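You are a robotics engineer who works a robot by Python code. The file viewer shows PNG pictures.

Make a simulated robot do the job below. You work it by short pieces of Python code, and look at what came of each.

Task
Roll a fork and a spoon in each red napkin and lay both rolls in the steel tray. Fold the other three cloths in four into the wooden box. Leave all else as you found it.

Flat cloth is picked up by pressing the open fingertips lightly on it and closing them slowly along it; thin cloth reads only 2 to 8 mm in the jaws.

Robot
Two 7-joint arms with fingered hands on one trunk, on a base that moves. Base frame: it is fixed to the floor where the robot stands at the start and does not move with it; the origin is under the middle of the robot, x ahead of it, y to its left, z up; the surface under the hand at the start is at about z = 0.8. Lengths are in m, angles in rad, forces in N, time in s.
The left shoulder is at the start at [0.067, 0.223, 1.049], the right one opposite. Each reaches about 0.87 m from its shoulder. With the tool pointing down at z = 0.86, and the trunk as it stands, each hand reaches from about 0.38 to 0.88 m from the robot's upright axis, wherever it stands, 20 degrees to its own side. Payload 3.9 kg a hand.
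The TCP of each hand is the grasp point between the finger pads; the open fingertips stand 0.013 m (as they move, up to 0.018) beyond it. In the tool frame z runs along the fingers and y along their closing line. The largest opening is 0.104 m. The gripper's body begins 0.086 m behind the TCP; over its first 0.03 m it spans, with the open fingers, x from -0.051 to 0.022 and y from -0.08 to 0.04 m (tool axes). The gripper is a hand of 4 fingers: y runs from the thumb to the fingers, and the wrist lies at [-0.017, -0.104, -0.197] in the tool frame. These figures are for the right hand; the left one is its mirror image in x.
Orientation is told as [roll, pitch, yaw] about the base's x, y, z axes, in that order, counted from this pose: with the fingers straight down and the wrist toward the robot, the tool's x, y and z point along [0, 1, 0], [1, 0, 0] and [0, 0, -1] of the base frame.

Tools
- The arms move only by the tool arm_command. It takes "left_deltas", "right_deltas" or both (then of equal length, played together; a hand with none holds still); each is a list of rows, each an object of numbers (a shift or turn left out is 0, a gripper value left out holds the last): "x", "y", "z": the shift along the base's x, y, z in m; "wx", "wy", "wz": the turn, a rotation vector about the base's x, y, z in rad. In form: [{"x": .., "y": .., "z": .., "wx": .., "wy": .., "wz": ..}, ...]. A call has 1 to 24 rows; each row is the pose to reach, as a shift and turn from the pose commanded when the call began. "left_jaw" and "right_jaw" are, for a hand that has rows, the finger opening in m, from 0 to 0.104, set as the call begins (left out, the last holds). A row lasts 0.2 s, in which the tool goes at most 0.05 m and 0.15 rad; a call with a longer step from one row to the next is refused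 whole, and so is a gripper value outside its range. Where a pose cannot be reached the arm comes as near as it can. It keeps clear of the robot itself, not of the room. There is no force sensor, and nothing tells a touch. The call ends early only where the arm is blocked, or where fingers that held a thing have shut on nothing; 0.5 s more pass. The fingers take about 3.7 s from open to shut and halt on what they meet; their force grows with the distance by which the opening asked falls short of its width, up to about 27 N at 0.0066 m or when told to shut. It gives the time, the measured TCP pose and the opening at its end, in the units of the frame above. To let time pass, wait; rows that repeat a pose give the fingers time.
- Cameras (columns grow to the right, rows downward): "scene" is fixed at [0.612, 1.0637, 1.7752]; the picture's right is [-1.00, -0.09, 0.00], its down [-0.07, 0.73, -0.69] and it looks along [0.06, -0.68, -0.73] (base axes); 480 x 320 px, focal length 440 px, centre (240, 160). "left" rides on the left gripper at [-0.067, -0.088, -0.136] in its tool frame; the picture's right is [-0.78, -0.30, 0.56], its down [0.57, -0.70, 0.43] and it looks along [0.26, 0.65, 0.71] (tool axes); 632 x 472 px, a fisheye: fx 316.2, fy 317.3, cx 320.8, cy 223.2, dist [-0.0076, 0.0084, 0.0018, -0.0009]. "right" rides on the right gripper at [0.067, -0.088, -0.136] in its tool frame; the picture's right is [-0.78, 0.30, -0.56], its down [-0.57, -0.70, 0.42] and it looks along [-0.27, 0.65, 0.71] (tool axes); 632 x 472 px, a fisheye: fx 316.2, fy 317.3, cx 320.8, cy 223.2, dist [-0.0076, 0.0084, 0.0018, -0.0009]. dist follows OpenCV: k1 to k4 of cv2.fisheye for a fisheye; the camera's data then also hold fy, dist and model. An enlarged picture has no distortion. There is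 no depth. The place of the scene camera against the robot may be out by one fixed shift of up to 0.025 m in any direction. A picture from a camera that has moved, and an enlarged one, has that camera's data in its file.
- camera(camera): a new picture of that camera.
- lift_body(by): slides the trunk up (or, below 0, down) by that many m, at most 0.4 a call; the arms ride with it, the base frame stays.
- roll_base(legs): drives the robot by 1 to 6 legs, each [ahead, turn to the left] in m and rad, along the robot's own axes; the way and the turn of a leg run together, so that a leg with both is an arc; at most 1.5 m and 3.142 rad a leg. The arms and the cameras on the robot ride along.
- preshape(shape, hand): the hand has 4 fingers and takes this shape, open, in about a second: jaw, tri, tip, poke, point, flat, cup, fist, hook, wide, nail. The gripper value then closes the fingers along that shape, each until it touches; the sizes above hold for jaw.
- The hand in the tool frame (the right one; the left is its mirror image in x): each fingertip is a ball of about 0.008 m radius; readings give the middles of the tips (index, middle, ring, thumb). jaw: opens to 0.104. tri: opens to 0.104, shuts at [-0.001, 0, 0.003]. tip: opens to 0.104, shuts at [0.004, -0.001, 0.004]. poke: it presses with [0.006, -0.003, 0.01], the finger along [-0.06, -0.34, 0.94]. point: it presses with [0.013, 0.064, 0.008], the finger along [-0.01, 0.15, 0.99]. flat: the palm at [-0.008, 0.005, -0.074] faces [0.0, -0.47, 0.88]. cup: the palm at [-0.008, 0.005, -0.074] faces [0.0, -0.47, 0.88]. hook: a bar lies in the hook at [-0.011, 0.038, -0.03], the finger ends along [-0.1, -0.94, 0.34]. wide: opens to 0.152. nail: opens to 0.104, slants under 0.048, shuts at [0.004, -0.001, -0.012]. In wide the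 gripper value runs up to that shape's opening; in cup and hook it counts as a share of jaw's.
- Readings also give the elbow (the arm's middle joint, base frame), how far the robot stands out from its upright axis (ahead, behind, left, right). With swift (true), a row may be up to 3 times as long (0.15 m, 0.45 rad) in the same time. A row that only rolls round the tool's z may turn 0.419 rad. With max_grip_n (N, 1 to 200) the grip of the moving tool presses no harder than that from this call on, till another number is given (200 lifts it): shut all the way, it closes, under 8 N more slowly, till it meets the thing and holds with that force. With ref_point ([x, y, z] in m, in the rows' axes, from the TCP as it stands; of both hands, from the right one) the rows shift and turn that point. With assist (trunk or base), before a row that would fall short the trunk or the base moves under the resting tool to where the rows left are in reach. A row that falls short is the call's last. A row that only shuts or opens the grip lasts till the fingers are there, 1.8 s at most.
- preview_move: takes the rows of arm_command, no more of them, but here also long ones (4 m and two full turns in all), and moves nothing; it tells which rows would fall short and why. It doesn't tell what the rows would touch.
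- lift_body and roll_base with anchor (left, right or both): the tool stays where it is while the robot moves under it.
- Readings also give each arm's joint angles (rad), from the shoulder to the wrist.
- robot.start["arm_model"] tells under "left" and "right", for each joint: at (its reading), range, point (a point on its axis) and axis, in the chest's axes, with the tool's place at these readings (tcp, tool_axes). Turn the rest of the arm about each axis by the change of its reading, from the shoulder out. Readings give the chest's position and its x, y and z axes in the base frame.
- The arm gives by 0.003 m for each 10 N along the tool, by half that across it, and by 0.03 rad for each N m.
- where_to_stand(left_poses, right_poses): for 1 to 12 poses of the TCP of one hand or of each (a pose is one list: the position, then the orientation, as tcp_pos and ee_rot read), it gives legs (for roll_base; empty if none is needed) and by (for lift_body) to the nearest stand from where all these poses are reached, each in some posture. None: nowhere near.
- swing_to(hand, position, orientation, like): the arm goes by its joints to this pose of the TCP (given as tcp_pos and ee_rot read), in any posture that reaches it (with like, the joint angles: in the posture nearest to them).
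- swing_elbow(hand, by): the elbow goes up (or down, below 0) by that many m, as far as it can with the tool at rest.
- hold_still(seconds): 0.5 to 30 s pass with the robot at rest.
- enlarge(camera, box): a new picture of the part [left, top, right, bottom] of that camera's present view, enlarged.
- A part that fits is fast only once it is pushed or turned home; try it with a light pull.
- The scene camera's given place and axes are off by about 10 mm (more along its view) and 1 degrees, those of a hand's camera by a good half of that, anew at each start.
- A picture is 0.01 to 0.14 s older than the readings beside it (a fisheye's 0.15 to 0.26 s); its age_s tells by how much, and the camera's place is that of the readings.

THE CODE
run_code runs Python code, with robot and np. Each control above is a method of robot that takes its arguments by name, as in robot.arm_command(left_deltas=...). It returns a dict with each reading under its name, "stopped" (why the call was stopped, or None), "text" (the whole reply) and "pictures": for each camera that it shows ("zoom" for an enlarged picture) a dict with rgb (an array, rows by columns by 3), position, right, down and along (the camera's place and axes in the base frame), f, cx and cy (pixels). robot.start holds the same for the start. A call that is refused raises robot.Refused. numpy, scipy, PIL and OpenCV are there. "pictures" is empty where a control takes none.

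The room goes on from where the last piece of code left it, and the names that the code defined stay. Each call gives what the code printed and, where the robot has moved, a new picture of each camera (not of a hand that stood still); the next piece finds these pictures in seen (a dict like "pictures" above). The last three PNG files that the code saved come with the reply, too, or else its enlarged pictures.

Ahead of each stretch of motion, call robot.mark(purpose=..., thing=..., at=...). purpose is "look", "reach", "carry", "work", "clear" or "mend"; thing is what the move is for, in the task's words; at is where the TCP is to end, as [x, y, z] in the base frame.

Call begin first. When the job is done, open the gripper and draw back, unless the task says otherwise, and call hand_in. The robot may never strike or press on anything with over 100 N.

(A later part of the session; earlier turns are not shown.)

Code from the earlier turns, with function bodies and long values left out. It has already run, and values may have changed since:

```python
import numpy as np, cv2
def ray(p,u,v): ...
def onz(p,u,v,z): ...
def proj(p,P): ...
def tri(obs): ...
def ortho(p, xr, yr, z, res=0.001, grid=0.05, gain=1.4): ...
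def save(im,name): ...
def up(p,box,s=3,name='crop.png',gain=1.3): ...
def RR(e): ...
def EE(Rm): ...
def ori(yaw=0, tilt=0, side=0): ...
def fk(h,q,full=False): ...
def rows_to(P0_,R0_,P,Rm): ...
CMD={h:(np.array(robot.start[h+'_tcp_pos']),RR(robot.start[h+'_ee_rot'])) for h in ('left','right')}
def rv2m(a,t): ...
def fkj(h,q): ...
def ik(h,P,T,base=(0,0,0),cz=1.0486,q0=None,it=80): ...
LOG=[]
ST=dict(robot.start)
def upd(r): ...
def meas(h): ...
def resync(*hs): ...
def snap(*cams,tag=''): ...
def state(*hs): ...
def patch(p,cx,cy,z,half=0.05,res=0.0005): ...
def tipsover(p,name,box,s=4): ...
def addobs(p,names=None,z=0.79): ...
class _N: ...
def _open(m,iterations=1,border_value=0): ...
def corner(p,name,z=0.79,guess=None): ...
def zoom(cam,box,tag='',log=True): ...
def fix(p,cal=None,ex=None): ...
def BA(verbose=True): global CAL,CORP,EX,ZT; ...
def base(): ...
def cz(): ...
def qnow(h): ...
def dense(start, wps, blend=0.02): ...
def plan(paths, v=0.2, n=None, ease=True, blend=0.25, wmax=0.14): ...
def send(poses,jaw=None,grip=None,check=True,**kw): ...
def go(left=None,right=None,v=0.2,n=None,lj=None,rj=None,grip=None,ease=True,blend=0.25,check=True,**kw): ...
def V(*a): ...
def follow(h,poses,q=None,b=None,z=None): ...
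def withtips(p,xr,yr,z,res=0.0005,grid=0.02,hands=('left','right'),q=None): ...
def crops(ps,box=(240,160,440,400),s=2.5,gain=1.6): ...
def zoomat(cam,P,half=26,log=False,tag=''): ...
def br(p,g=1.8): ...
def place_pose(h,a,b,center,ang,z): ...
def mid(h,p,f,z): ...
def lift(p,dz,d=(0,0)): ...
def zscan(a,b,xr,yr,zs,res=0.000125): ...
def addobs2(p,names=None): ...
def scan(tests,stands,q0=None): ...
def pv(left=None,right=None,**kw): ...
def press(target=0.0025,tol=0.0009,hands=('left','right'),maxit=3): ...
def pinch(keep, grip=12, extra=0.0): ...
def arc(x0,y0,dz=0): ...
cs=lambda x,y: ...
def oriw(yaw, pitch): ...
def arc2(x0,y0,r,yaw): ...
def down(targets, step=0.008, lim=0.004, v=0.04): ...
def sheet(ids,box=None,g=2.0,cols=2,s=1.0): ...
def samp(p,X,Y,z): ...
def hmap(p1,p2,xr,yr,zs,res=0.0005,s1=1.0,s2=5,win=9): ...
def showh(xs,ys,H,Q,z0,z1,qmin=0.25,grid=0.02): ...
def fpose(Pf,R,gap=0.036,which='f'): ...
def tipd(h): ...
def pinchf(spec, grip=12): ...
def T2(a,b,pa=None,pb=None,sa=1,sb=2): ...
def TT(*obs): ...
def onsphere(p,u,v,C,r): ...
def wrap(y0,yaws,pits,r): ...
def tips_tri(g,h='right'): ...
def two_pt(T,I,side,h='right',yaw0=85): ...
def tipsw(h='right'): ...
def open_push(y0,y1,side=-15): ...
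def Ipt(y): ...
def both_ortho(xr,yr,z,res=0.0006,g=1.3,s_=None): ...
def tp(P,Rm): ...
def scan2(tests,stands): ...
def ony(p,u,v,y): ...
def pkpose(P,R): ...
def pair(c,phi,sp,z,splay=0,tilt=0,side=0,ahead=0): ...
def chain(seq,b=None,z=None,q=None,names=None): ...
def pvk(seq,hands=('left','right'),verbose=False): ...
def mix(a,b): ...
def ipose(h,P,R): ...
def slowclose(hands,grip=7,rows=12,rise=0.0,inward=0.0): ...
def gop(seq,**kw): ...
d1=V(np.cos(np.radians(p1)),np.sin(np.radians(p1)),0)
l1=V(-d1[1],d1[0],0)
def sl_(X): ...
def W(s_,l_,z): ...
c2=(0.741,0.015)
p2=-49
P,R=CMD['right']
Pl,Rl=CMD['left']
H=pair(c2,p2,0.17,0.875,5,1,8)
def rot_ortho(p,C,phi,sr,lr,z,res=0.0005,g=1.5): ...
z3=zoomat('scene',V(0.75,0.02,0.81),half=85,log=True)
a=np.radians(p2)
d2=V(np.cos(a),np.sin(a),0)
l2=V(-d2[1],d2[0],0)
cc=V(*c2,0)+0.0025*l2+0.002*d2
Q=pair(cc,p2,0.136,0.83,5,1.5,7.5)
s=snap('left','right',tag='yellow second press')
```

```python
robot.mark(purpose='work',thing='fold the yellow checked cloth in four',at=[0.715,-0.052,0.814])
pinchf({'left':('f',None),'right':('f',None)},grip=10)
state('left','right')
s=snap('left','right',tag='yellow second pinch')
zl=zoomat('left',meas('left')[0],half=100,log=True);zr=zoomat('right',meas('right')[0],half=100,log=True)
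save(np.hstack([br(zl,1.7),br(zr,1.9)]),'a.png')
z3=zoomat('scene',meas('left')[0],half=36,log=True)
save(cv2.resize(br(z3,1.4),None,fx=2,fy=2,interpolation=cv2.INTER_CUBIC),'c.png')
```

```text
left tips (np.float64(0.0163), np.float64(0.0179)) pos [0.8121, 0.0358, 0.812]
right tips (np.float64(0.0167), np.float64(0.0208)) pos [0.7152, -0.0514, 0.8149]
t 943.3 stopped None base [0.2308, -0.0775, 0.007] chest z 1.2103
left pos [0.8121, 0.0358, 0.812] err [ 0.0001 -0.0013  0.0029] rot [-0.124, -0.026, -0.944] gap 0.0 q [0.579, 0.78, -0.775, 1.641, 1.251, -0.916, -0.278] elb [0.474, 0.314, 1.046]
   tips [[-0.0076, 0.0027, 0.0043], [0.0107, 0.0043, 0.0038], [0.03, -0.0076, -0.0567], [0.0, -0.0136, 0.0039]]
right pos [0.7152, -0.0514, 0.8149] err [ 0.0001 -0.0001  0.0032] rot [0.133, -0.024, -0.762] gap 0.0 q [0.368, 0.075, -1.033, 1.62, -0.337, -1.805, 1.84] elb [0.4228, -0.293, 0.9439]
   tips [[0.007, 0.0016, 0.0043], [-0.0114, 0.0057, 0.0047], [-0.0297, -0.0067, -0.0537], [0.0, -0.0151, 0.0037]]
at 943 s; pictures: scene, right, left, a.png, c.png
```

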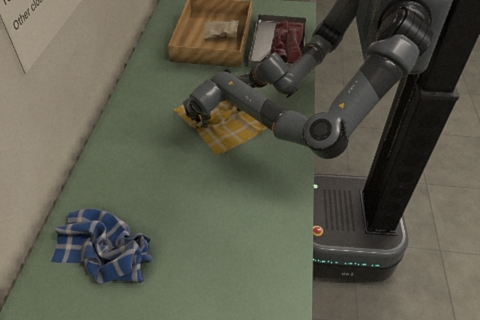

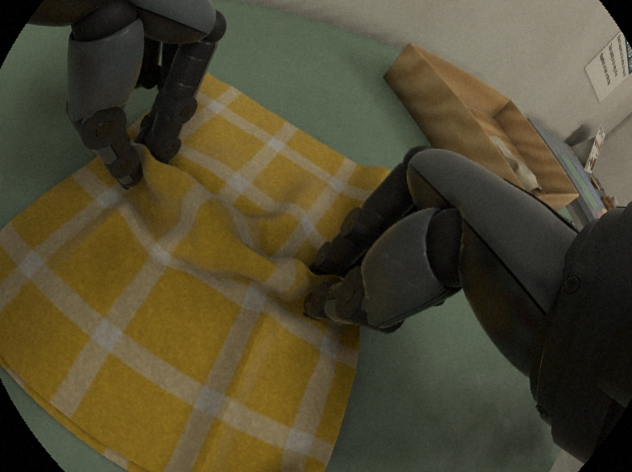

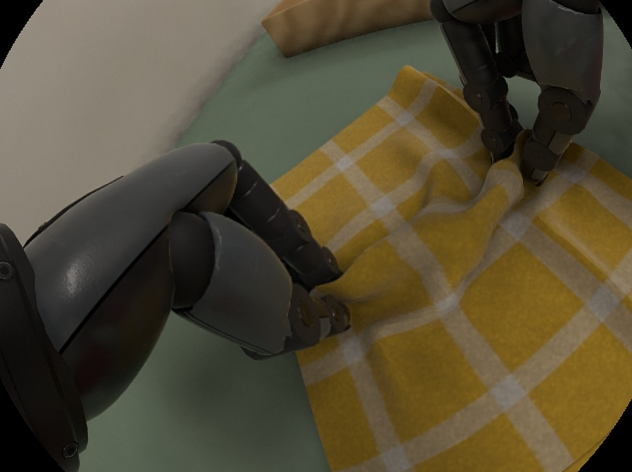

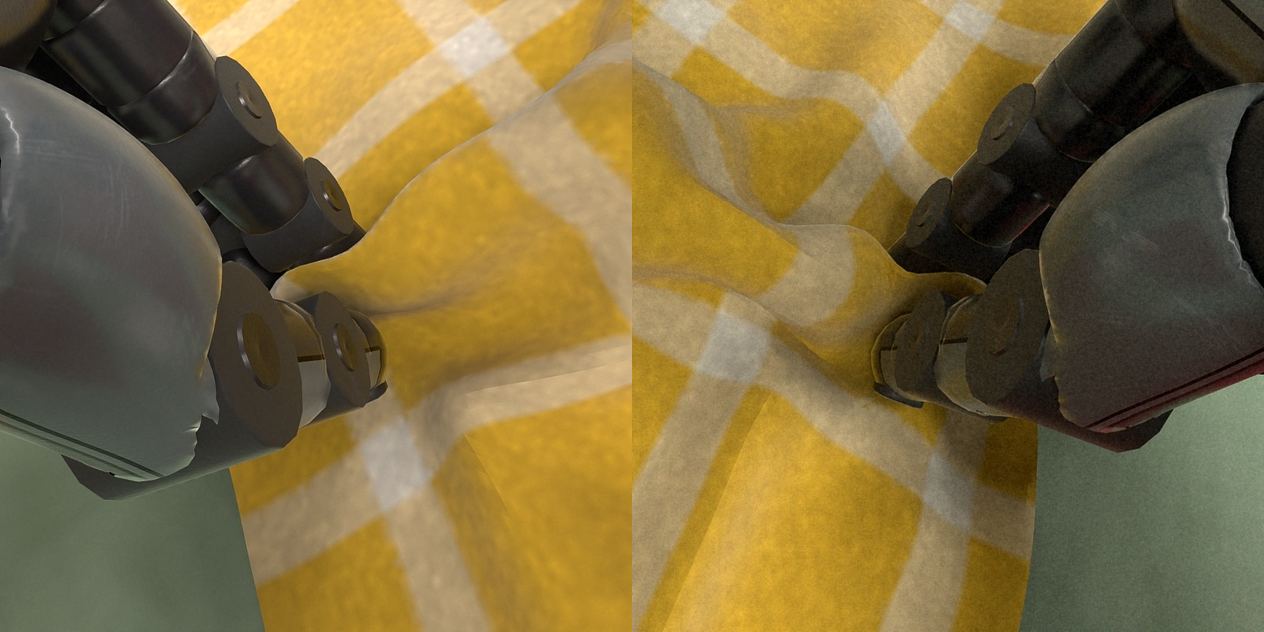

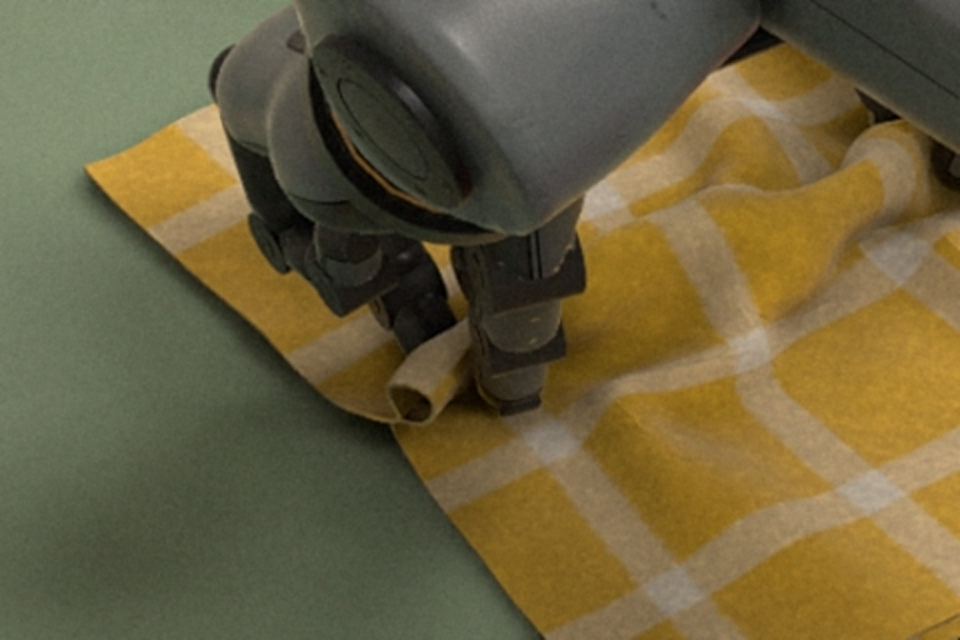

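```python
Pl,Pr=CMD['left'][0],CMD['right'][0];sp=np.linalg.norm((Pl-Pr)[:2]);c0=(Pl+Pr)/2;print(sp,c0)
sp=sp+0.003
T1=[pair(c0,p2,sp,0.885,5,1.5,8)]
T2=[pair(c0+V(0.02,-0.02,0),-40,sp,0.97,7,3,8),pair((0.83,-0.15),-25,sp,1.035,8,10,8),pair((0.915,-0.36),-8,sp,1.035,8,18,8),pair((0.935,-0.422),-4,sp,1.0,8,20,8)]
def hz(p,dz): p=dict(p);p['right']=lift(p['right'],dz);return p
T3=[pair((0.945,-0.422),-4,sp,0.945,8,20,8),pair((0.895,-0.42),-4,sp,0.93,8,20,8),hz(pair((0.83,-0.416),-4,sp,0.868,8,18,8),0.008),hz(pair((0.79,-0.414),-4,sp,0.83,8,16,8),0.016)]
print(pvk(T1+T2+T3));chain(T1+T2+T3)
robot.mark(purpose='carry',thing='yellow checked cloth, folded in four, into the wooden box',at=[float(x) for x in T3[-1]['right'][0].round(3)])
gop(T1,v=0.08,grip=12,lj=0,rj=0)
print(tipd('left'),tipd('right'))
z3=zoomat('scene',meas('left')[0]-V(0,0,0.04),half=48,log=True)
save(cv2.resize(br(z3,1.5),None,fx=2,fy=2,interpolation=cv2.INTER_CUBIC),'c.png')
```

```text
0.1311408748152028 [ 0.7635 -0.0071  0.8104]
left hand would fall short: row 5, 6, 7 (row 5: the arm would meet the robot's body; short by 0.005 m and 0.0 rad; the last pose is in reach with the trunk moved by -0.1 m; with assist the robot looks for a place from which the ro
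l |m0.75 j4 1.8 |m0.64 j4 1.9 |m0.66 j4 1.9 |m0.52 j4 1.1 |m0.16 j4 0.5 |E23 0.03 j4 0.5 |m0.24 j4 0.7 |m0.28 j4 0.9 |m0.27 j4 1.0 
r |m0.19 j4 1.7 |m0.14 j4 1.9 |m0.26 j4 2.1 |m0.71 j4 1.8 |m0.94 j4 1.6 |m1.04 j4 1.5 |m0.84 j4 1.7 |m0.69 j4 1.8 |m0.63 j4 1.9 
(np.float64(0.0159), np.float64(0.0161)) (np.float64(0.0151), np.float64(0.0173))
at 945 s; pictures: scene, right, left, c.png
```

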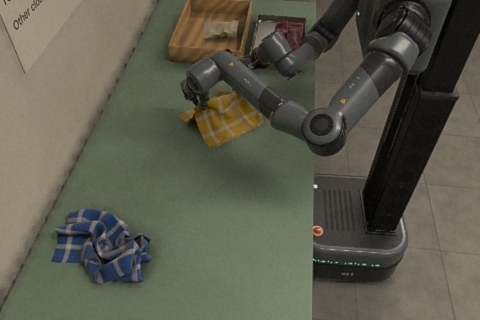

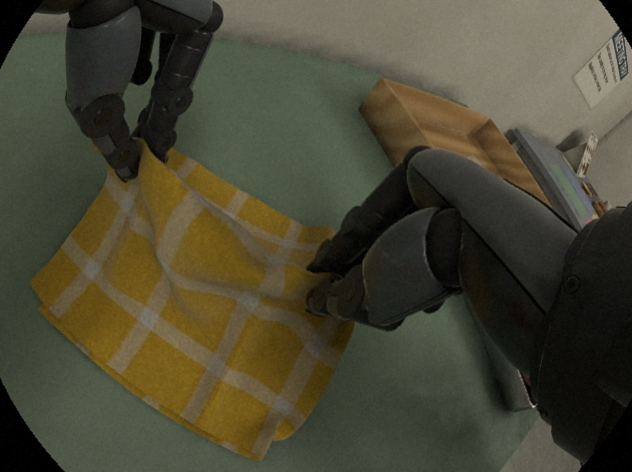

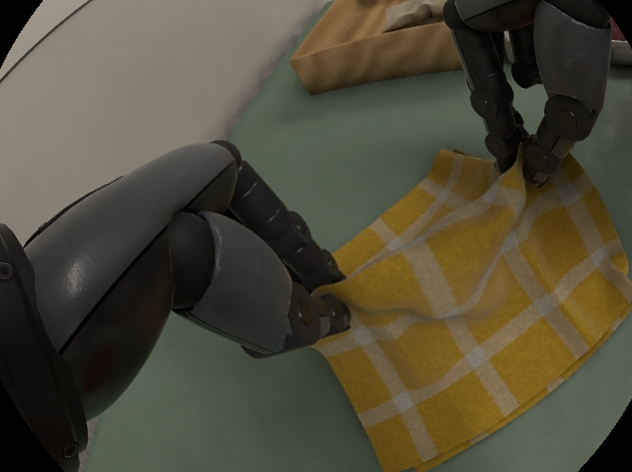

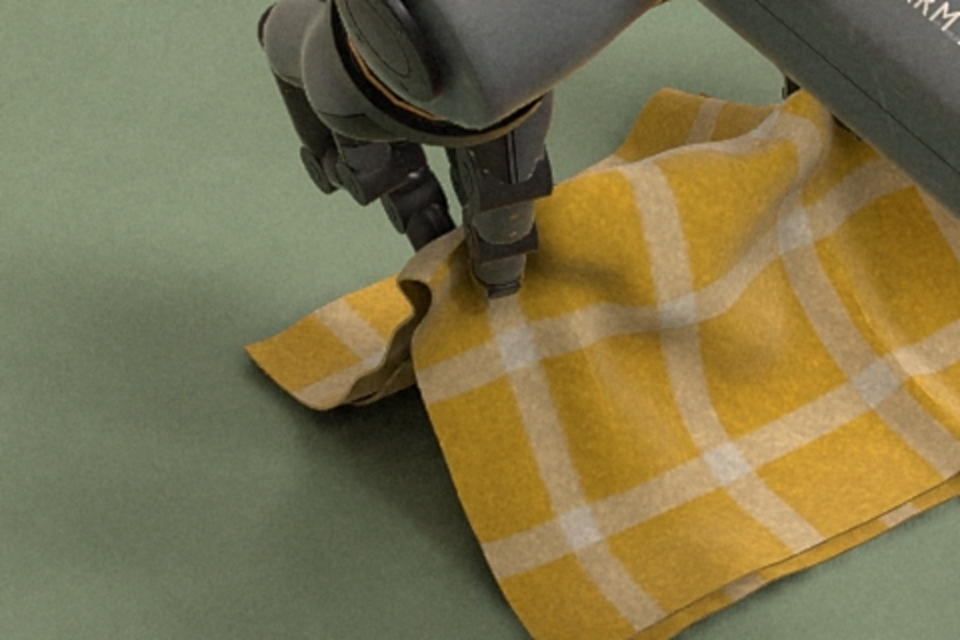

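```python
z4=zoomat('scene',onz(fix(z3),385/2,350/2,0.83),half=18,log=True)
zl=zoom('left',[270,250,400,400]);
save(np.hstack([cv2.resize(br(z4,2.2),(948,632),interpolation=cv2.INTER_CUBIC),br(zl,1.8)]),'a.png')
```

```text
at 945 s; pictures: a.png
```

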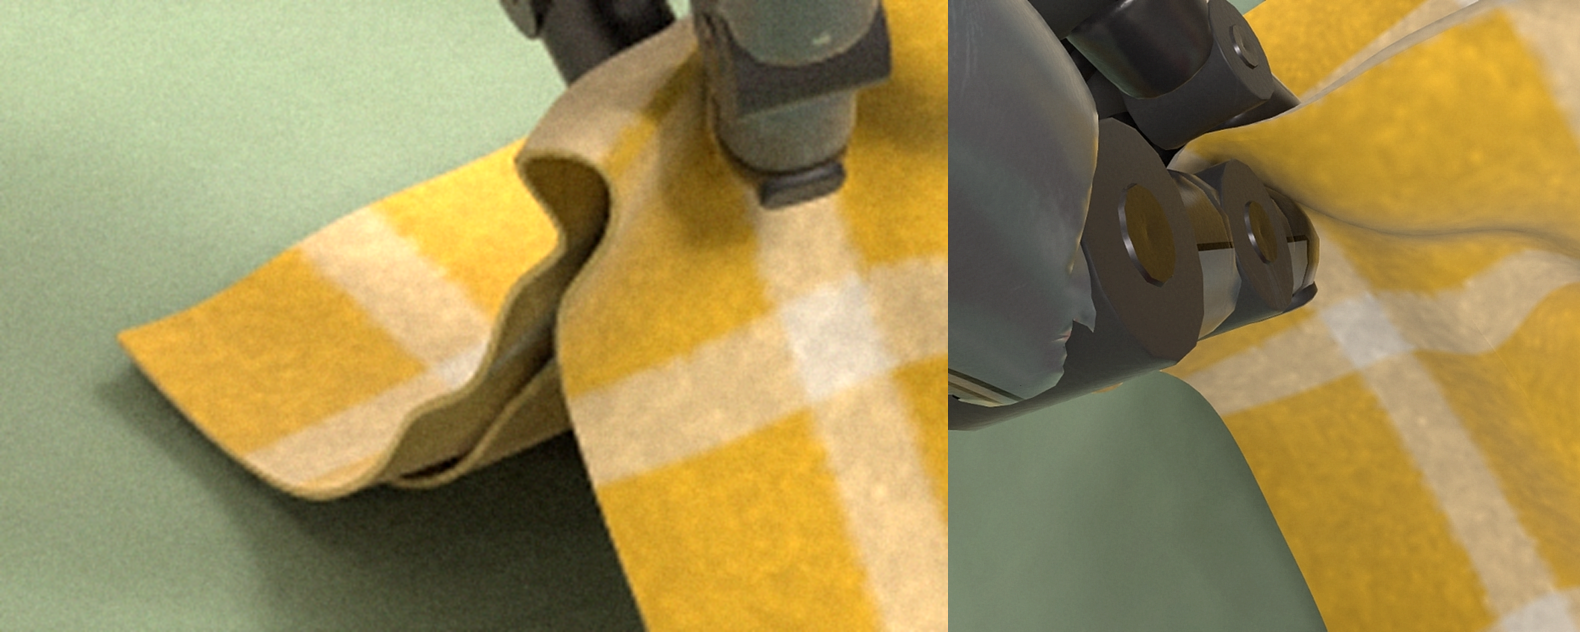

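```python
def lay_seq(xs,y,phi,tl,spl,sd):
    return [pair((xs-0.01,y),phi,sp,1.0,spl,tl,sd),pair((xs,y),phi,sp,0.945,spl,tl,sd),pair((xs-0.05,y+0.002),phi,sp,0.93,spl,tl-4,sd),hz(pair((0.83,y+0.006),phi,sp,0.868,spl,20,sd),0.008),hz(pair((0.79,y+0.008),phi,sp,0.83,8,16,8),0.016)]
for xs,tl,spl,sd in ((0.945,32,10,12),(0.945,38,14,14),(0.935,32,14,14),(0.935,40,10,10),(0.925,35,12,12)):
    print(xs,tl,spl,sd,pvk(T2[:3]+lay_seq(xs,-0.422,-4,tl,spl,sd)))
print({k:v for k,v in ST.items() if 'stand' in k or 'ahead' in k or 'chest' in k})
```

```text
0.945 32 10 12 every row is in reach
0.945 38 14 14 every row is in reach
0.935 32 14 14 every row is in reach
0.935 40 10 10 every row is in reach
0.925 35 12 12 every row is in reach
{'stands out': [0.65, 0.24, 0.49, 0.29], 'chest position': [0.2315, -0.0817, 1.2102], 'chest axes': [[1.0, 0.0056, -0.0001], [-0.0056, 1.0, -0.0001], [0.0001, 0.0001, 1.0]]}
at 945 s; pictures: scene
```

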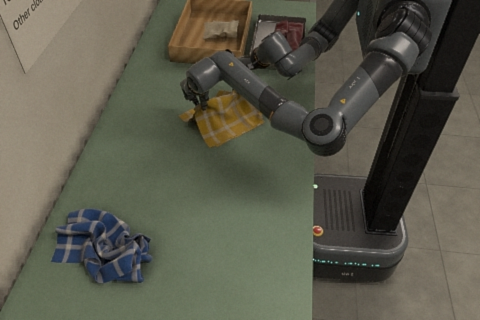

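```python
T2=[pair(c0+V(0.02,-0.02,0),-40,sp,0.97,7,3,8),pair((0.83,-0.15),-25,sp,1.035,8,12,9),pair((0.905,-0.37),-8,sp,1.035,10,26,11),pair((0.925,-0.422),-4,sp,0.995,10,32,12)]
gop(T2,v=[0.14,0.18,0.18,0.08])
print(tipd('left'),tipd('right'));state('left','right')
s=snap('left','right','scene',tag='yellow over box')
save(np.hstack([br(s['left'],1.5),br(s['right'],1.6)]),'a.png')
z3=zoomat('scene',V(0.87,-0.42,0.89),half=60,log=True)
save(cv2.resize(br(z3,1.5),None,fx=2,fy=2,interpolation=cv2.INTER_CUBIC),'c.png')
```

```text
(np.float64(0.0167), np.float64(0.0169)) (np.float64(0.0148), np.float64(0.017))
t 949.9 stopped None base [0.2308, -0.0775, 0.007] chest z 1.2105
left pos [0.9297, -0.3565, 0.9951] err [ 0.     -0.0014  0.0001] rot [-0.1, -0.553, -0.274] gap 0.0 q [1.292, -0.115, -1.297, 0.784, 0.002, -0.761, 1.553] elb [0.566, 0.0209, 1.1231]
   tips [[-0.0072, 0.0023, 0.0043], [0.0106, 0.0025, 0.0028], [0.0303, -0.0049, -0.0634], [0.0009, -0.0144, 0.0042]]
right pos [0.9208, -0.4898, 0.9951] err [ 0.0005 -0.0009  0.0001] rot [0.1, -0.547, 0.133] gap 0.0 q [0.232, 0.871, -0.01, 1.67, 0.984, -0.653, 0.002] elb [0.393, -0.521, 1.0369]
   tips [[0.0067, 0.0028, 0.0043], [-0.0109, 0.005, 0.0035], [-0.0303, -0.0055, -0.064], [0.0004, -0.012, 0.0036]]
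at 950 s; pictures: scene, right, left, a.png, c.png
```

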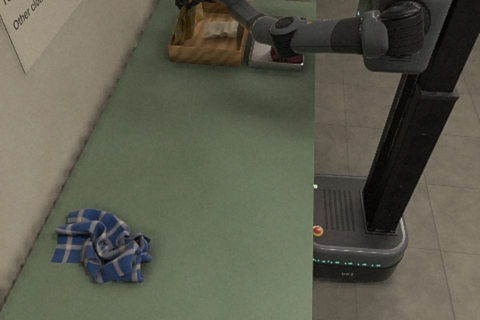

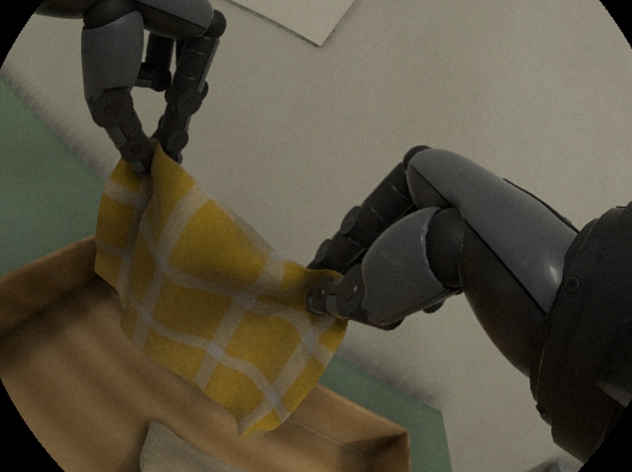

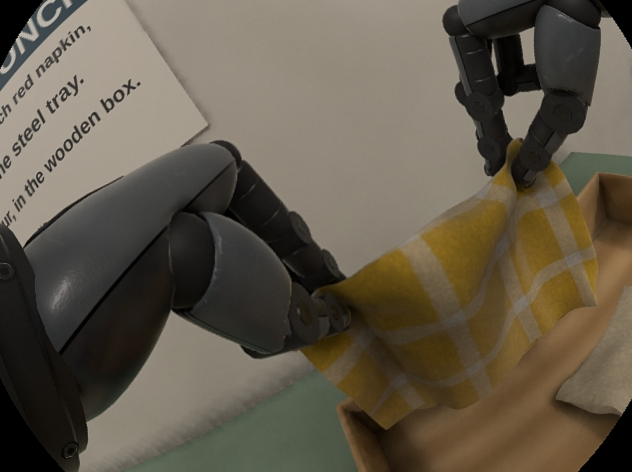

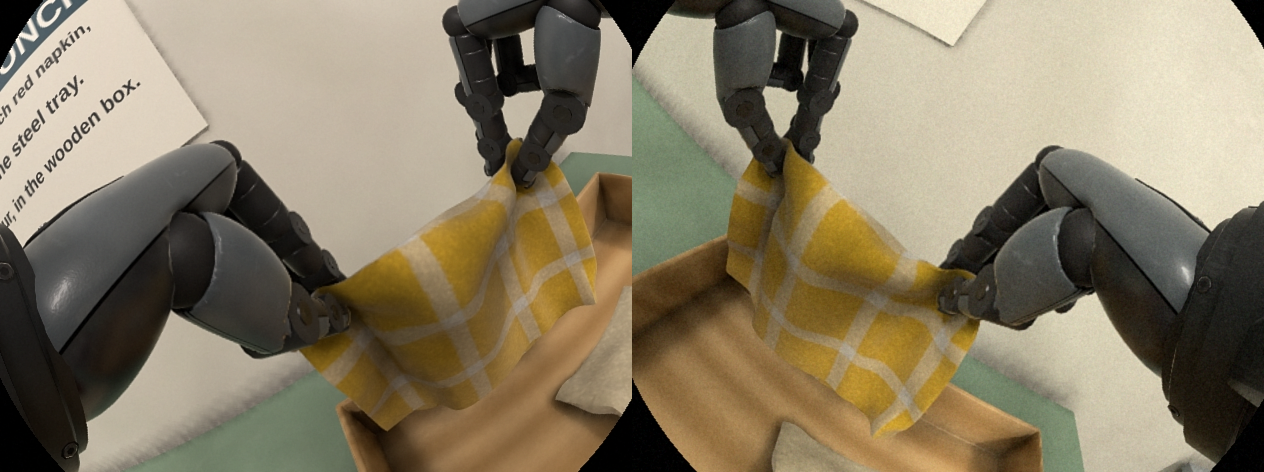

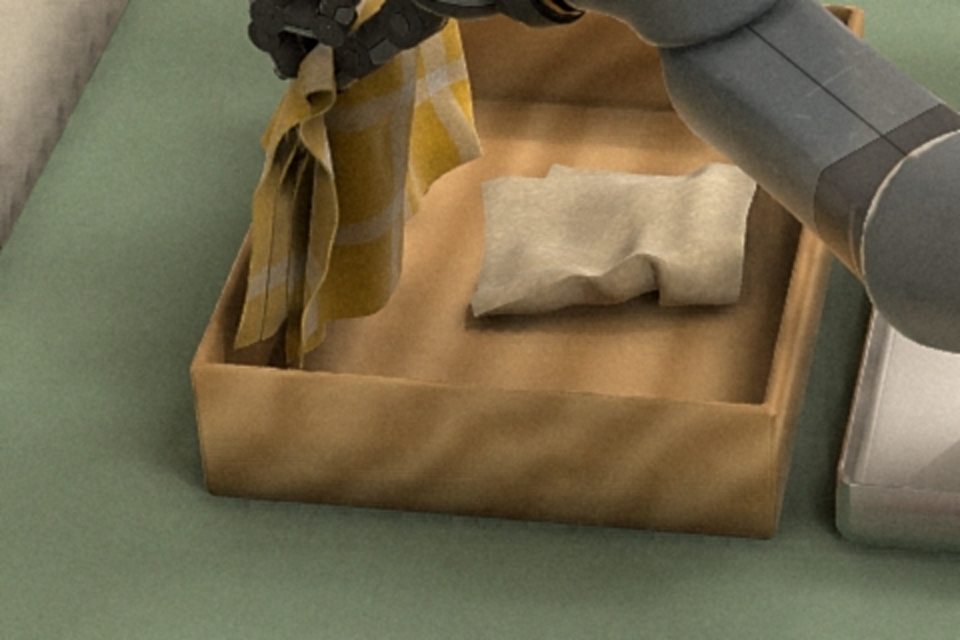

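```python
print('near left',TT((s['left'],388,430),(s['right'],95,272)),TT((s['left'],388,430),(z3,301/2,368/2)))
print('near right',TT((s['left'],596,303),(s['right'],242,436)),TT((s['left'],596,303),(z3,482/2,153/2)))
for y in (-0.33,-0.34,-0.35): print(ony(fix(z3),236/2,348/2,y).round(3))
print('box fl',TT((s['left'],337,405),(z3,192/2,363/2)),'inner',onz(fix(s['left']),350,400,0.865).round(3))
```

```text
near left (array([ 0.9486, -0.3239,  0.8469]), [0.0013, 0.0013]) (array([ 0.943 , -0.3246,  0.8519]), [0.0003, 0.0003])
near right (array([ 0.8896, -0.5091,  0.8579]), [0.0023, 0.0023]) (array([ 0.8832, -0.503 ,  0.8642]), [0.0008, 0.0008])
[ 0.974 -0.33   0.857]
[ 0.976 -0.34   0.851]
[ 0.979 -0.35   0.844]
box fl (array([ 0.987, -0.299,  0.868]), [0.0001, 0.0001]) inner [ 0.986 -0.311  0.865]
at 950 s; pictures: none, as the robot has not moved
```

```python
def pr2(Lp,Rp,phi,spl,tl,sd):
    p=pair((0,0),phi,0.1,0,spl,tl,sd);return {'left':(V(*Lp),p['left'][1]),'right':(V(*Rp),p['right'][1])}
Y=[pr2((0.927,-0.357,0.972),(0.932,-0.489,0.97),-2,10,32,12),pr2((0.927,-0.358,0.955),(0.956,-0.488,0.943),1,10,32,12),
   pr2((0.885,-0.356,0.938),(0.888,-0.489,0.926),-2,10,28,11),pr2((0.832,-0.353,0.882),(0.830,-0.486,0.882),-3,9,20,9),pr2((0.792,-0.351,0.836),(0.784,-0.484,0.849),-3,8,14,8)]
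t=pvk(Y);print(t)
if 'short' not in t:
    gop(Y,v=[0.08,0.07,0.09,0.10,0.07])
    state('left','right')
    s=snap('left','right','scene',tag='yellow in box')
    save(np.hstack([br(s['left'],1.6),br(s['right'],1.7)]),'a.png')
    z3=zoomat('scene',V(0.85,-0.44,0.84),half=50,log=True)
    save(cv2.resize(br(z3,1.5),None,fx=2,fy=2,interpolation=cv2.INTER_CUBIC),'c.png')
```

```text
every row is in reach
t 954.1 stopped None base [0.2308, -0.0774, 0.007] chest z 1.2098
left pos [0.792, -0.352, 0.8361] err [ 0.     -0.001   0.0001] rot [-0.105, -0.243, -0.199] gap 0.0 q [1.293, -0.077, -1.74, 1.084, 0.351, -0.99, 1.876] elb [0.5671, 0.0329, 1.1121]
   tips [[-0.0072, 0.0023, 0.0043], [0.0106, 0.0025, 0.0028], [0.0303, -0.0049, -0.0634], [0.0009, -0.0144, 0.0042]]
right pos [0.7843, -0.4848, 0.8477] err [ 0.0003 -0.0008 -0.0013] rot [0.106, -0.243, 0.091] gap 0.0 q [-0.164, 0.836, -0.009, 1.885, 0.833, -0.726, 0.124] elb [0.289, -0.519, 1.0151]
   tips [[0.0067, 0.0028, 0.0043], [-0.0109, 0.005, 0.0035], [-0.0303, -0.0055, -0.064], [0.0004, -0.012, 0.0036]]
at 954 s; pictures: scene, right, left, a.png, c.png
```

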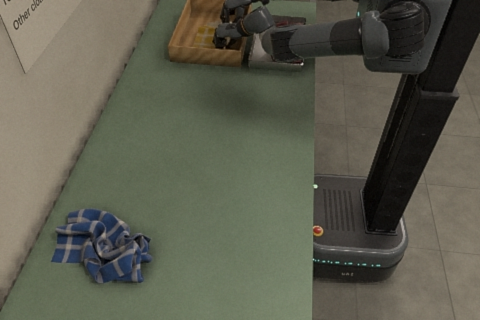

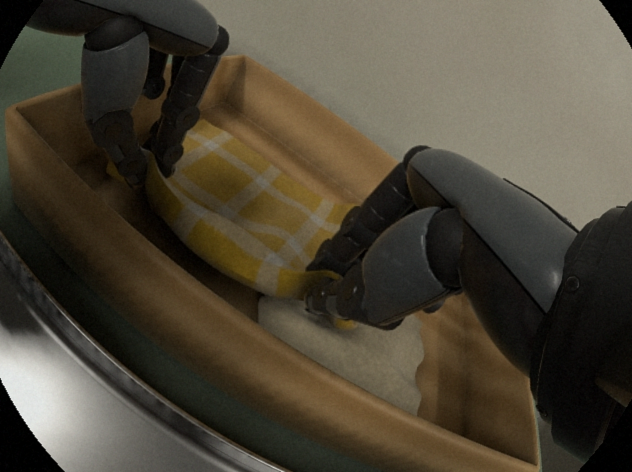

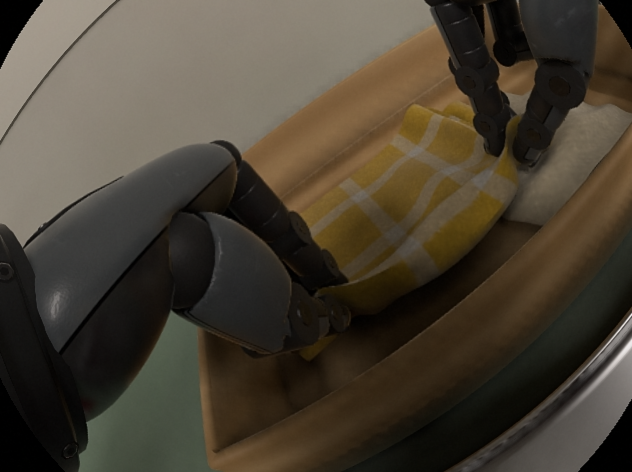

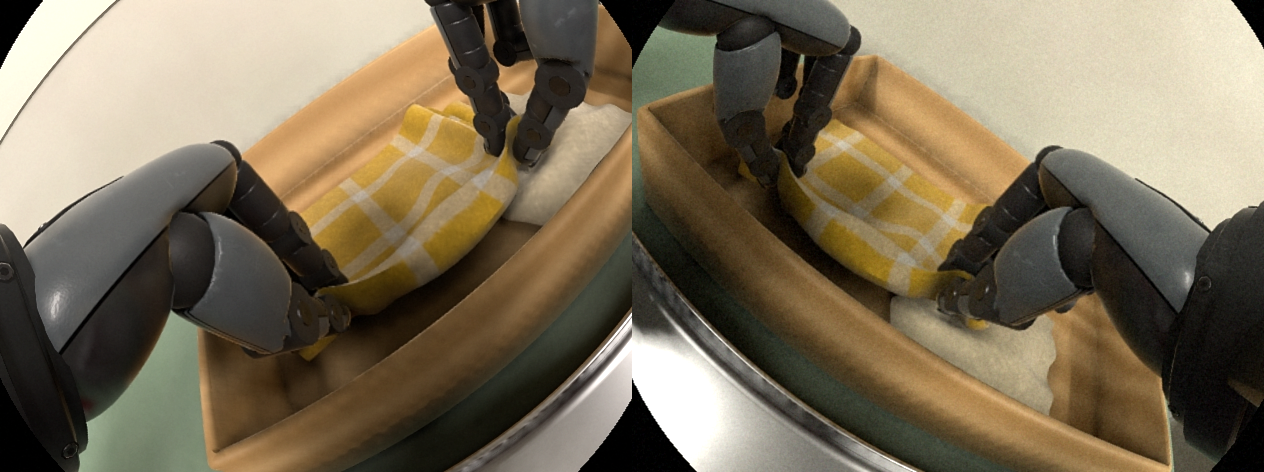

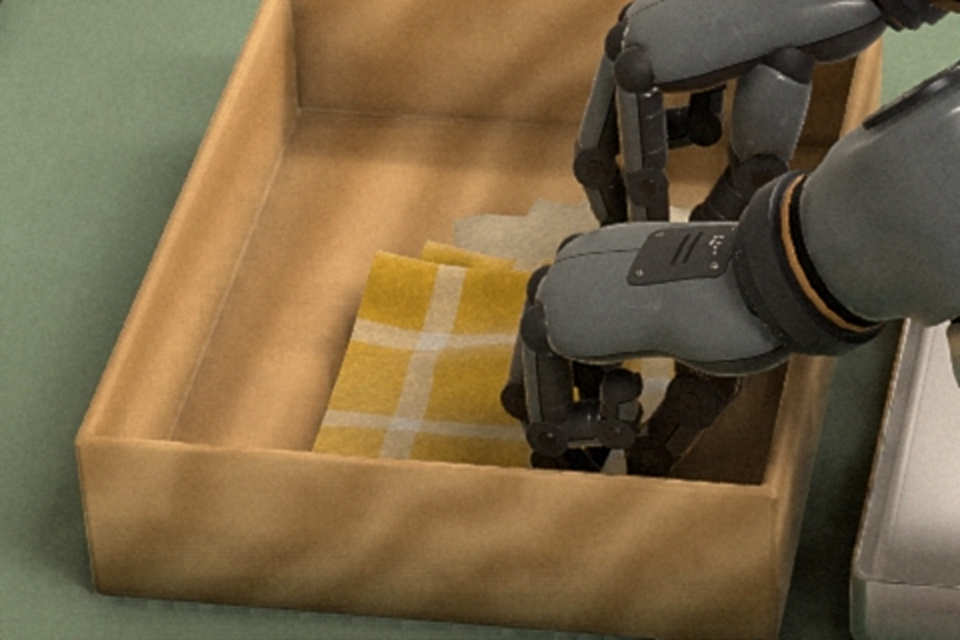

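```python
robot.mark(purpose='clear',thing='yellow checked cloth in the wooden box',at=[0.83,-0.50,0.96])
(Pl,Rl),(Pr,Rr)=CMD['left'],CMD['right']
go(left=[(Pl+V(-0.008,0,0.004),Rl),(Pl+V(-0.016,0,0.018),Rl)],right=[(Pr+V(-0.008,0,0.004),Rr),(Pr+V(-0.015,0,0.018),Rr)],n=6,lj=0.03,rj=0.03,ease=False)
go(left=[(Pl+V(-0.012,0.002,0.07),Rl),(V(0.86,-0.27,0.97),ori(-15,14,-8))],right=[(Pr+V(-0.012,-0.002,0.06),Rr),(V(0.87,-0.53,0.97),ori(5,10,5))],v=0.16)
s=snap('left','right','scene',tag='yellow released')
save(both_ortho((0.70,1.0),(-0.68,-0.28),0.815,res=0.0005,g=1.3),'b.png')
z3=zoomat('scene',V(0.85,-0.44,0.84),half=50,log=True)
save(cv2.resize(br(z3,1.5),None,fx=2,fy=2,interpolation=cv2.INTER_CUBIC),'c.png')
zr=zoomat('right',V(0.84,-0.42,0.815),half=120,log=True);zl=zoomat('left',V(0.84,-0.42,0.815),half=120,log=True)
save(np.hstack([br(zl,1.7),br(zr,1.8)]),'a.png')
```

```text
at 958 s; pictures: scene, right, left, b.png, c.png, a.png
```

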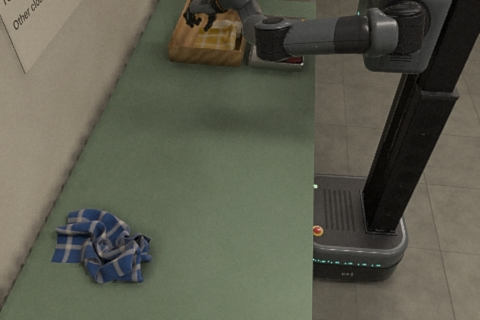

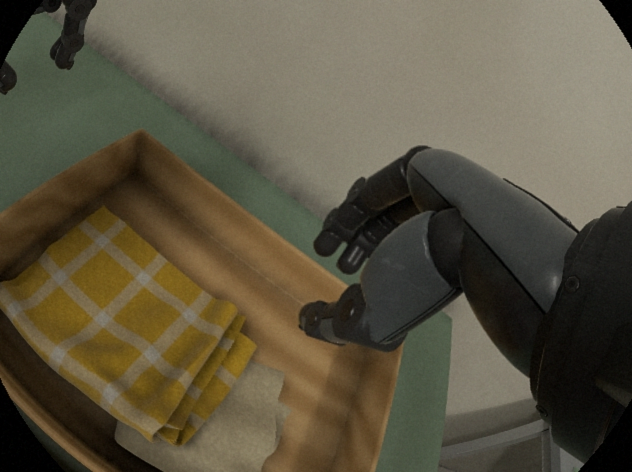

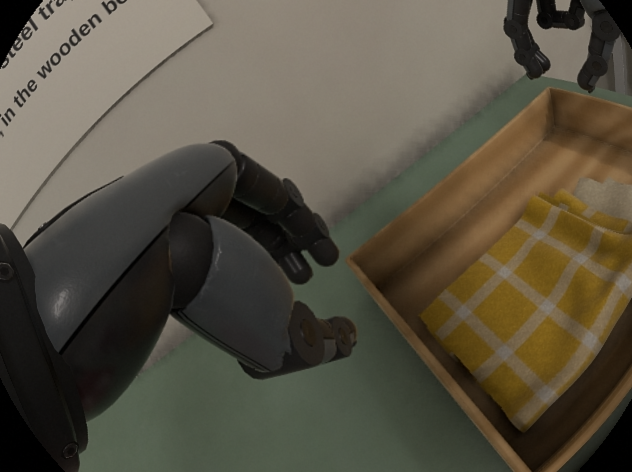

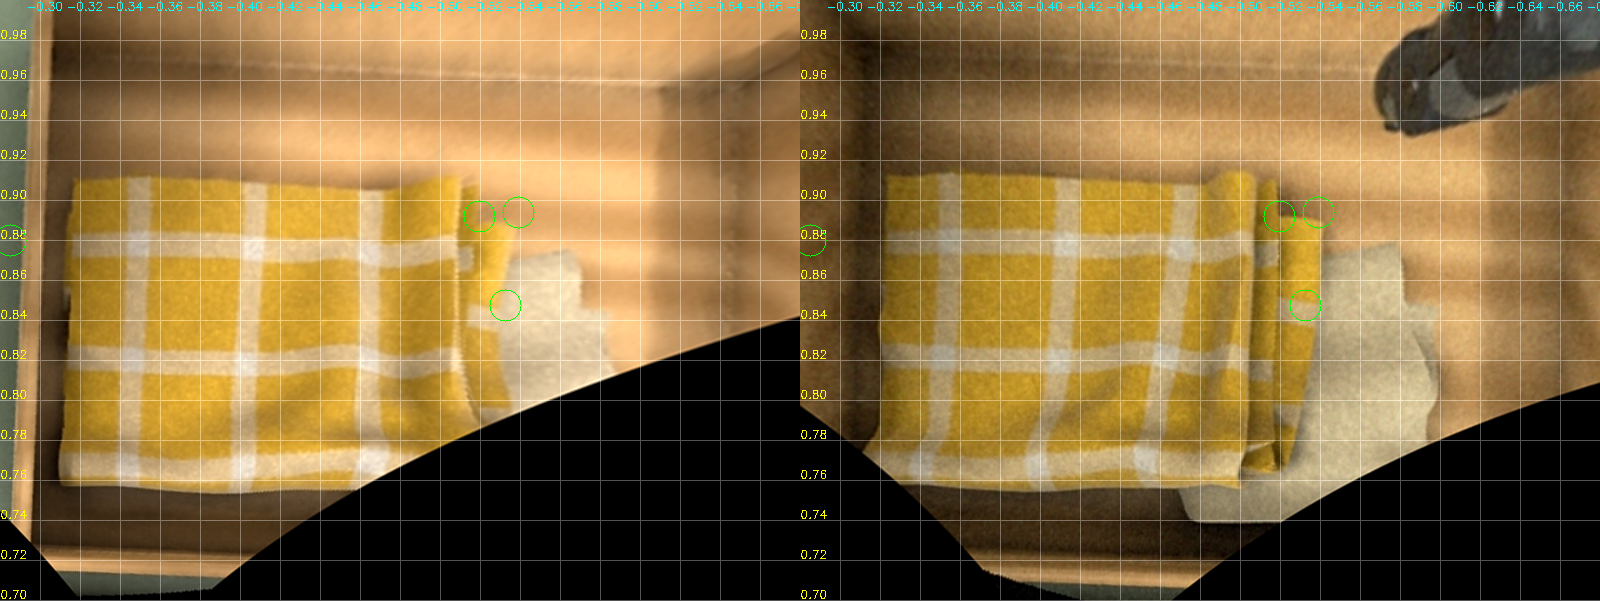

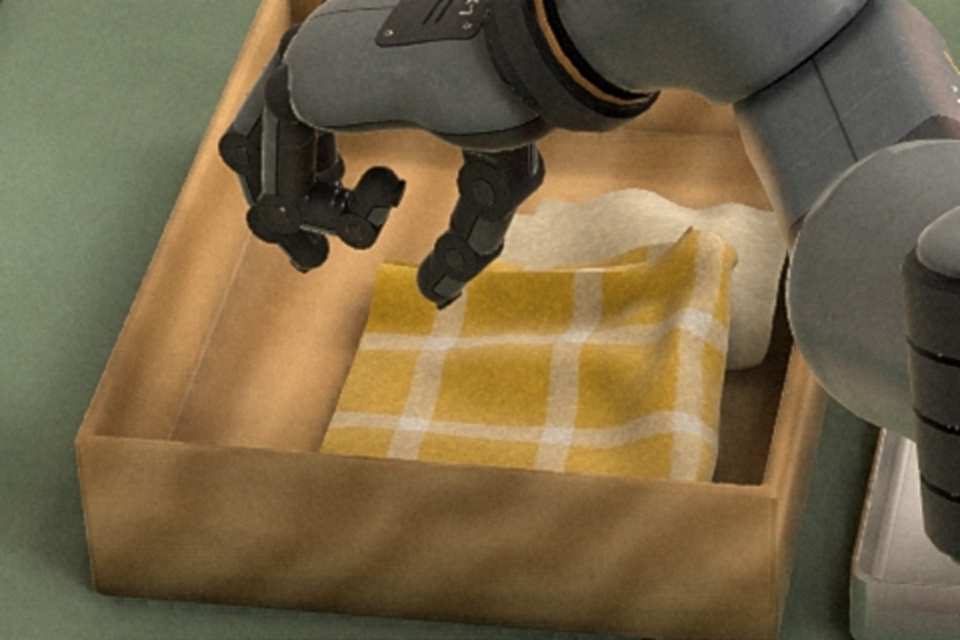

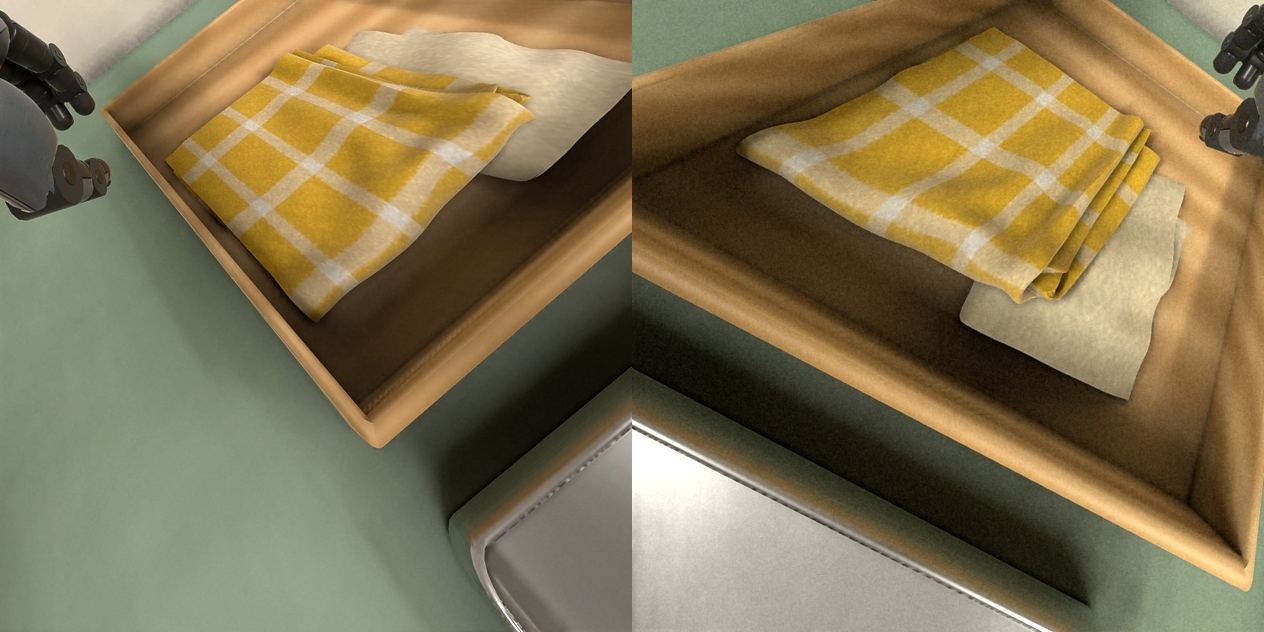

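```python
b1=zoomat('scene',V(0.90,0.50,0.82),half=27,log=True,tag='blue near');b2=zoomat('scene',V(0.92,0.575,0.81),half=27,log=True,tag='blue left')
save(np.vstack([cv2.resize(br(b,1.9),None,fx=2,fy=2,interpolation=cv2.INTER_CUBIC) for b in (b1,b2)]),'a.png')
ids=[p['id'] for p in LOG if p['cam']!='scene' and not p.get('zoom') and 'tcp' in p]
cand=[]
for i in ids:
    p=LOG[i];X=V(0.92,0.52,0.82);d=X-np.array(p['position']);dist=np.linalg.norm(d)
    if d@np.array(p['along'])/dist>0.65 and dist<0.36: cand.append((round(dist,2),i,p['cam'],p['tag']))
print(sorted(cand)[:25])
```

```text
[(np.float64(0.25), 212, 'left', 'tail out A3'), (np.float64(0.26), 684, 'left', 'yellow drag2'), (np.float64(0.29), 203, 'left', 'unhook2'), (np.float64(0.29), 207, 'left', 'spoon out1'), (np.float64(0.29), 209, 'left', 'pre corner A2'), (np.float64(0.3), 199, 'left', 'unhook'), (np.float64(0.31), 191, 'left', 'tail out A2'), (np.float64(0.31), 197, 'left', 'bowl pressed'), (np.float64(0.32), 23, 'left', 'down sp'), (np.float64(0.32), 25, 'left', 'closed sp'), (np.float64(0.33), 27, 'left', 'lift sp'), (np.float64(0.33), 38, 'left', 'pre f1'), (np.float64(0.33), 43, 'left', 'lift f1'), (np.float64(0.33), 252, 'left', 'fork out2'), (np.float64(0.34), 29, 'left', 'nail'), (np.float64(0.34), 33, 'left', 'lift sp2'), (np.float64(0.34), 91, 'left', 'over nearA'), (np.float64(0.34), 218, 'left', 'fork out1'), (np.float64(0.34), 222, 'left', 'over tines2'), (np.float64(0.34), 223, 'left', 'creep'), (np.float64(0.34), 319, 'left', 'pre flapA2'), (np.float64(0.34), 322, 'left', 'closed flapA2'), (np.float64(0.34), 347, 'right', 'grip A2'), (np.float64(0.34), 706, 'left', 'yellow peel'), (np.float64(0.35), 60, 'left', 'press flapA')]
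at 958 s; pictures: a.png
```

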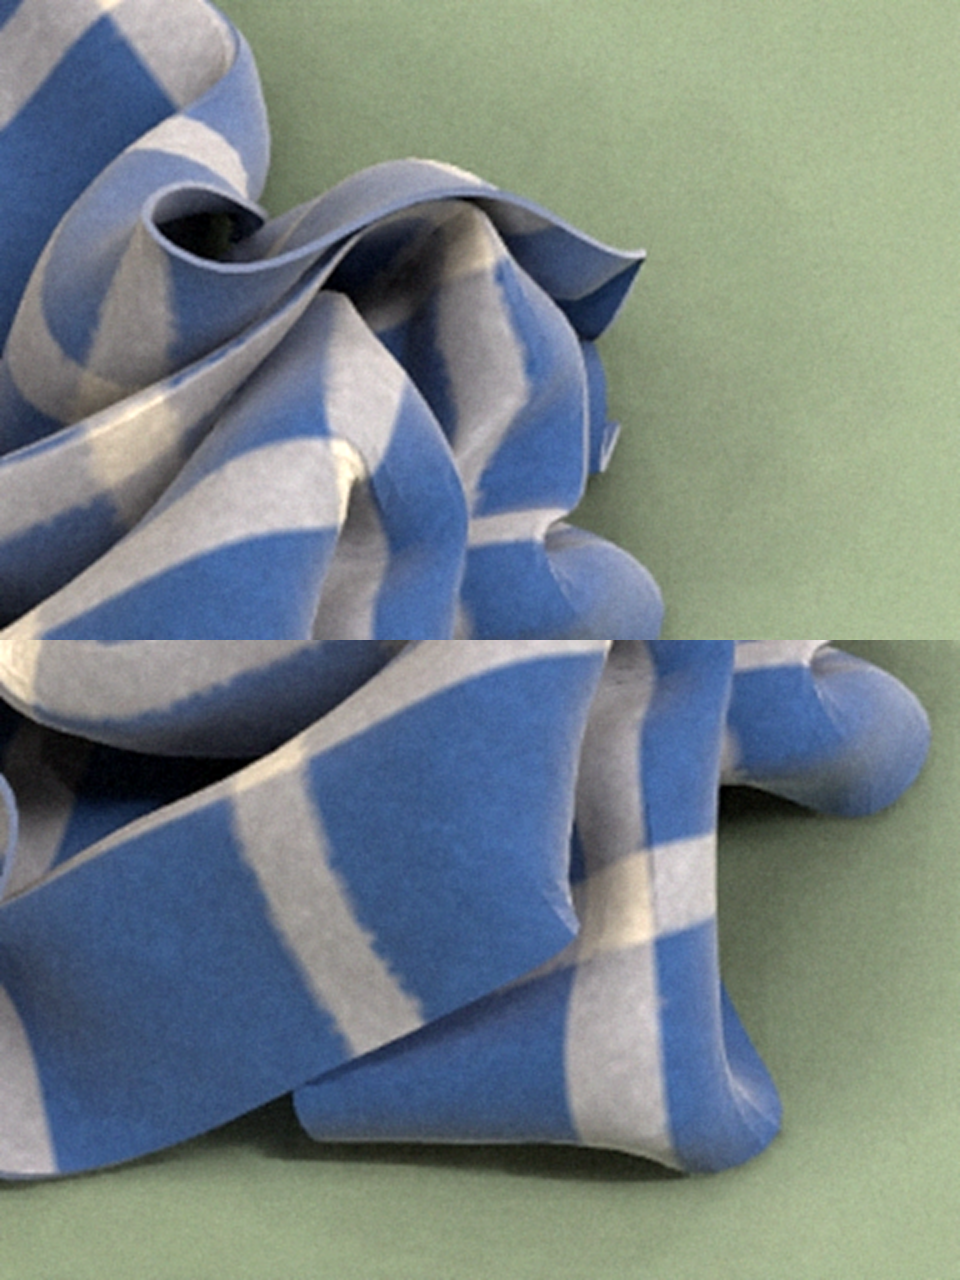

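```python
robot.mark(purpose='reach',thing='near edge of the blue checked cloth',at=[0.86,0.455,0.895])
Lw=[(V(0.84,0.05,0.97),ori(-5,10,-4)),(V(0.85,0.45,0.90),ori(5,15,0))]
Rw=[(V(0.82,-0.25,0.97),ori(8,8,12)),(V(0.75,-0.01,0.94),ori(15,5,25))]
pv(left=Lw,right=Rw)
go(left=Lw,right=Rw,v=0.23,rj=0.034,lj=0.034)
state('left','right')
s=snap('left','right',tag='blue hover')
zl=zoomat('left',V(0.905,0.50,0.82),half=75,log=True);zr=zoomat('right',V(0.91,0.50,0.82),half=30,log=True)
save(np.hstack([br(zl,1.9),br(zr,2.0)]),'a.png')
```

```text
20 every row is in reach
t 961.6 stopped None base [0.2308, -0.0774, 0.007] chest z 1.2103
left pos [0.8496, 0.4491, 0.8999] err [-0.0004 -0.0009 -0.0001] rot [-0.003, -0.263, 0.087] gap 0.0336 q [0.709, 1.587, -1.354, 1.468, 0.152, -0.054, 1.648] elb [0.388, 0.4209, 1.2199]
   tips [[-0.0089, 0.0252, 0.0041], [0.0113, 0.0254, 0.0038], [0.0292, -0.0064, -0.0544], [-0.0001, -0.0263, 0.0032]]
right pos [0.7501, -0.0108, 0.9394] err [ 0.0001 -0.0008 -0.0006] rot [0.433, -0.086, 0.26] gap 0.0336 q [0.426, 0.382, -0.773, 2.039, 0.335, -1.201, 0.963] elb [0.4501, -0.382, 0.9691]
   tips [[0.0088, 0.0251, 0.0048], [-0.0113, 0.025, 0.0036], [-0.0298, -0.0066, -0.0549], [0.0001, -0.0266, 0.0031]]
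at 962 s; pictures: scene, right, left, a.png
```

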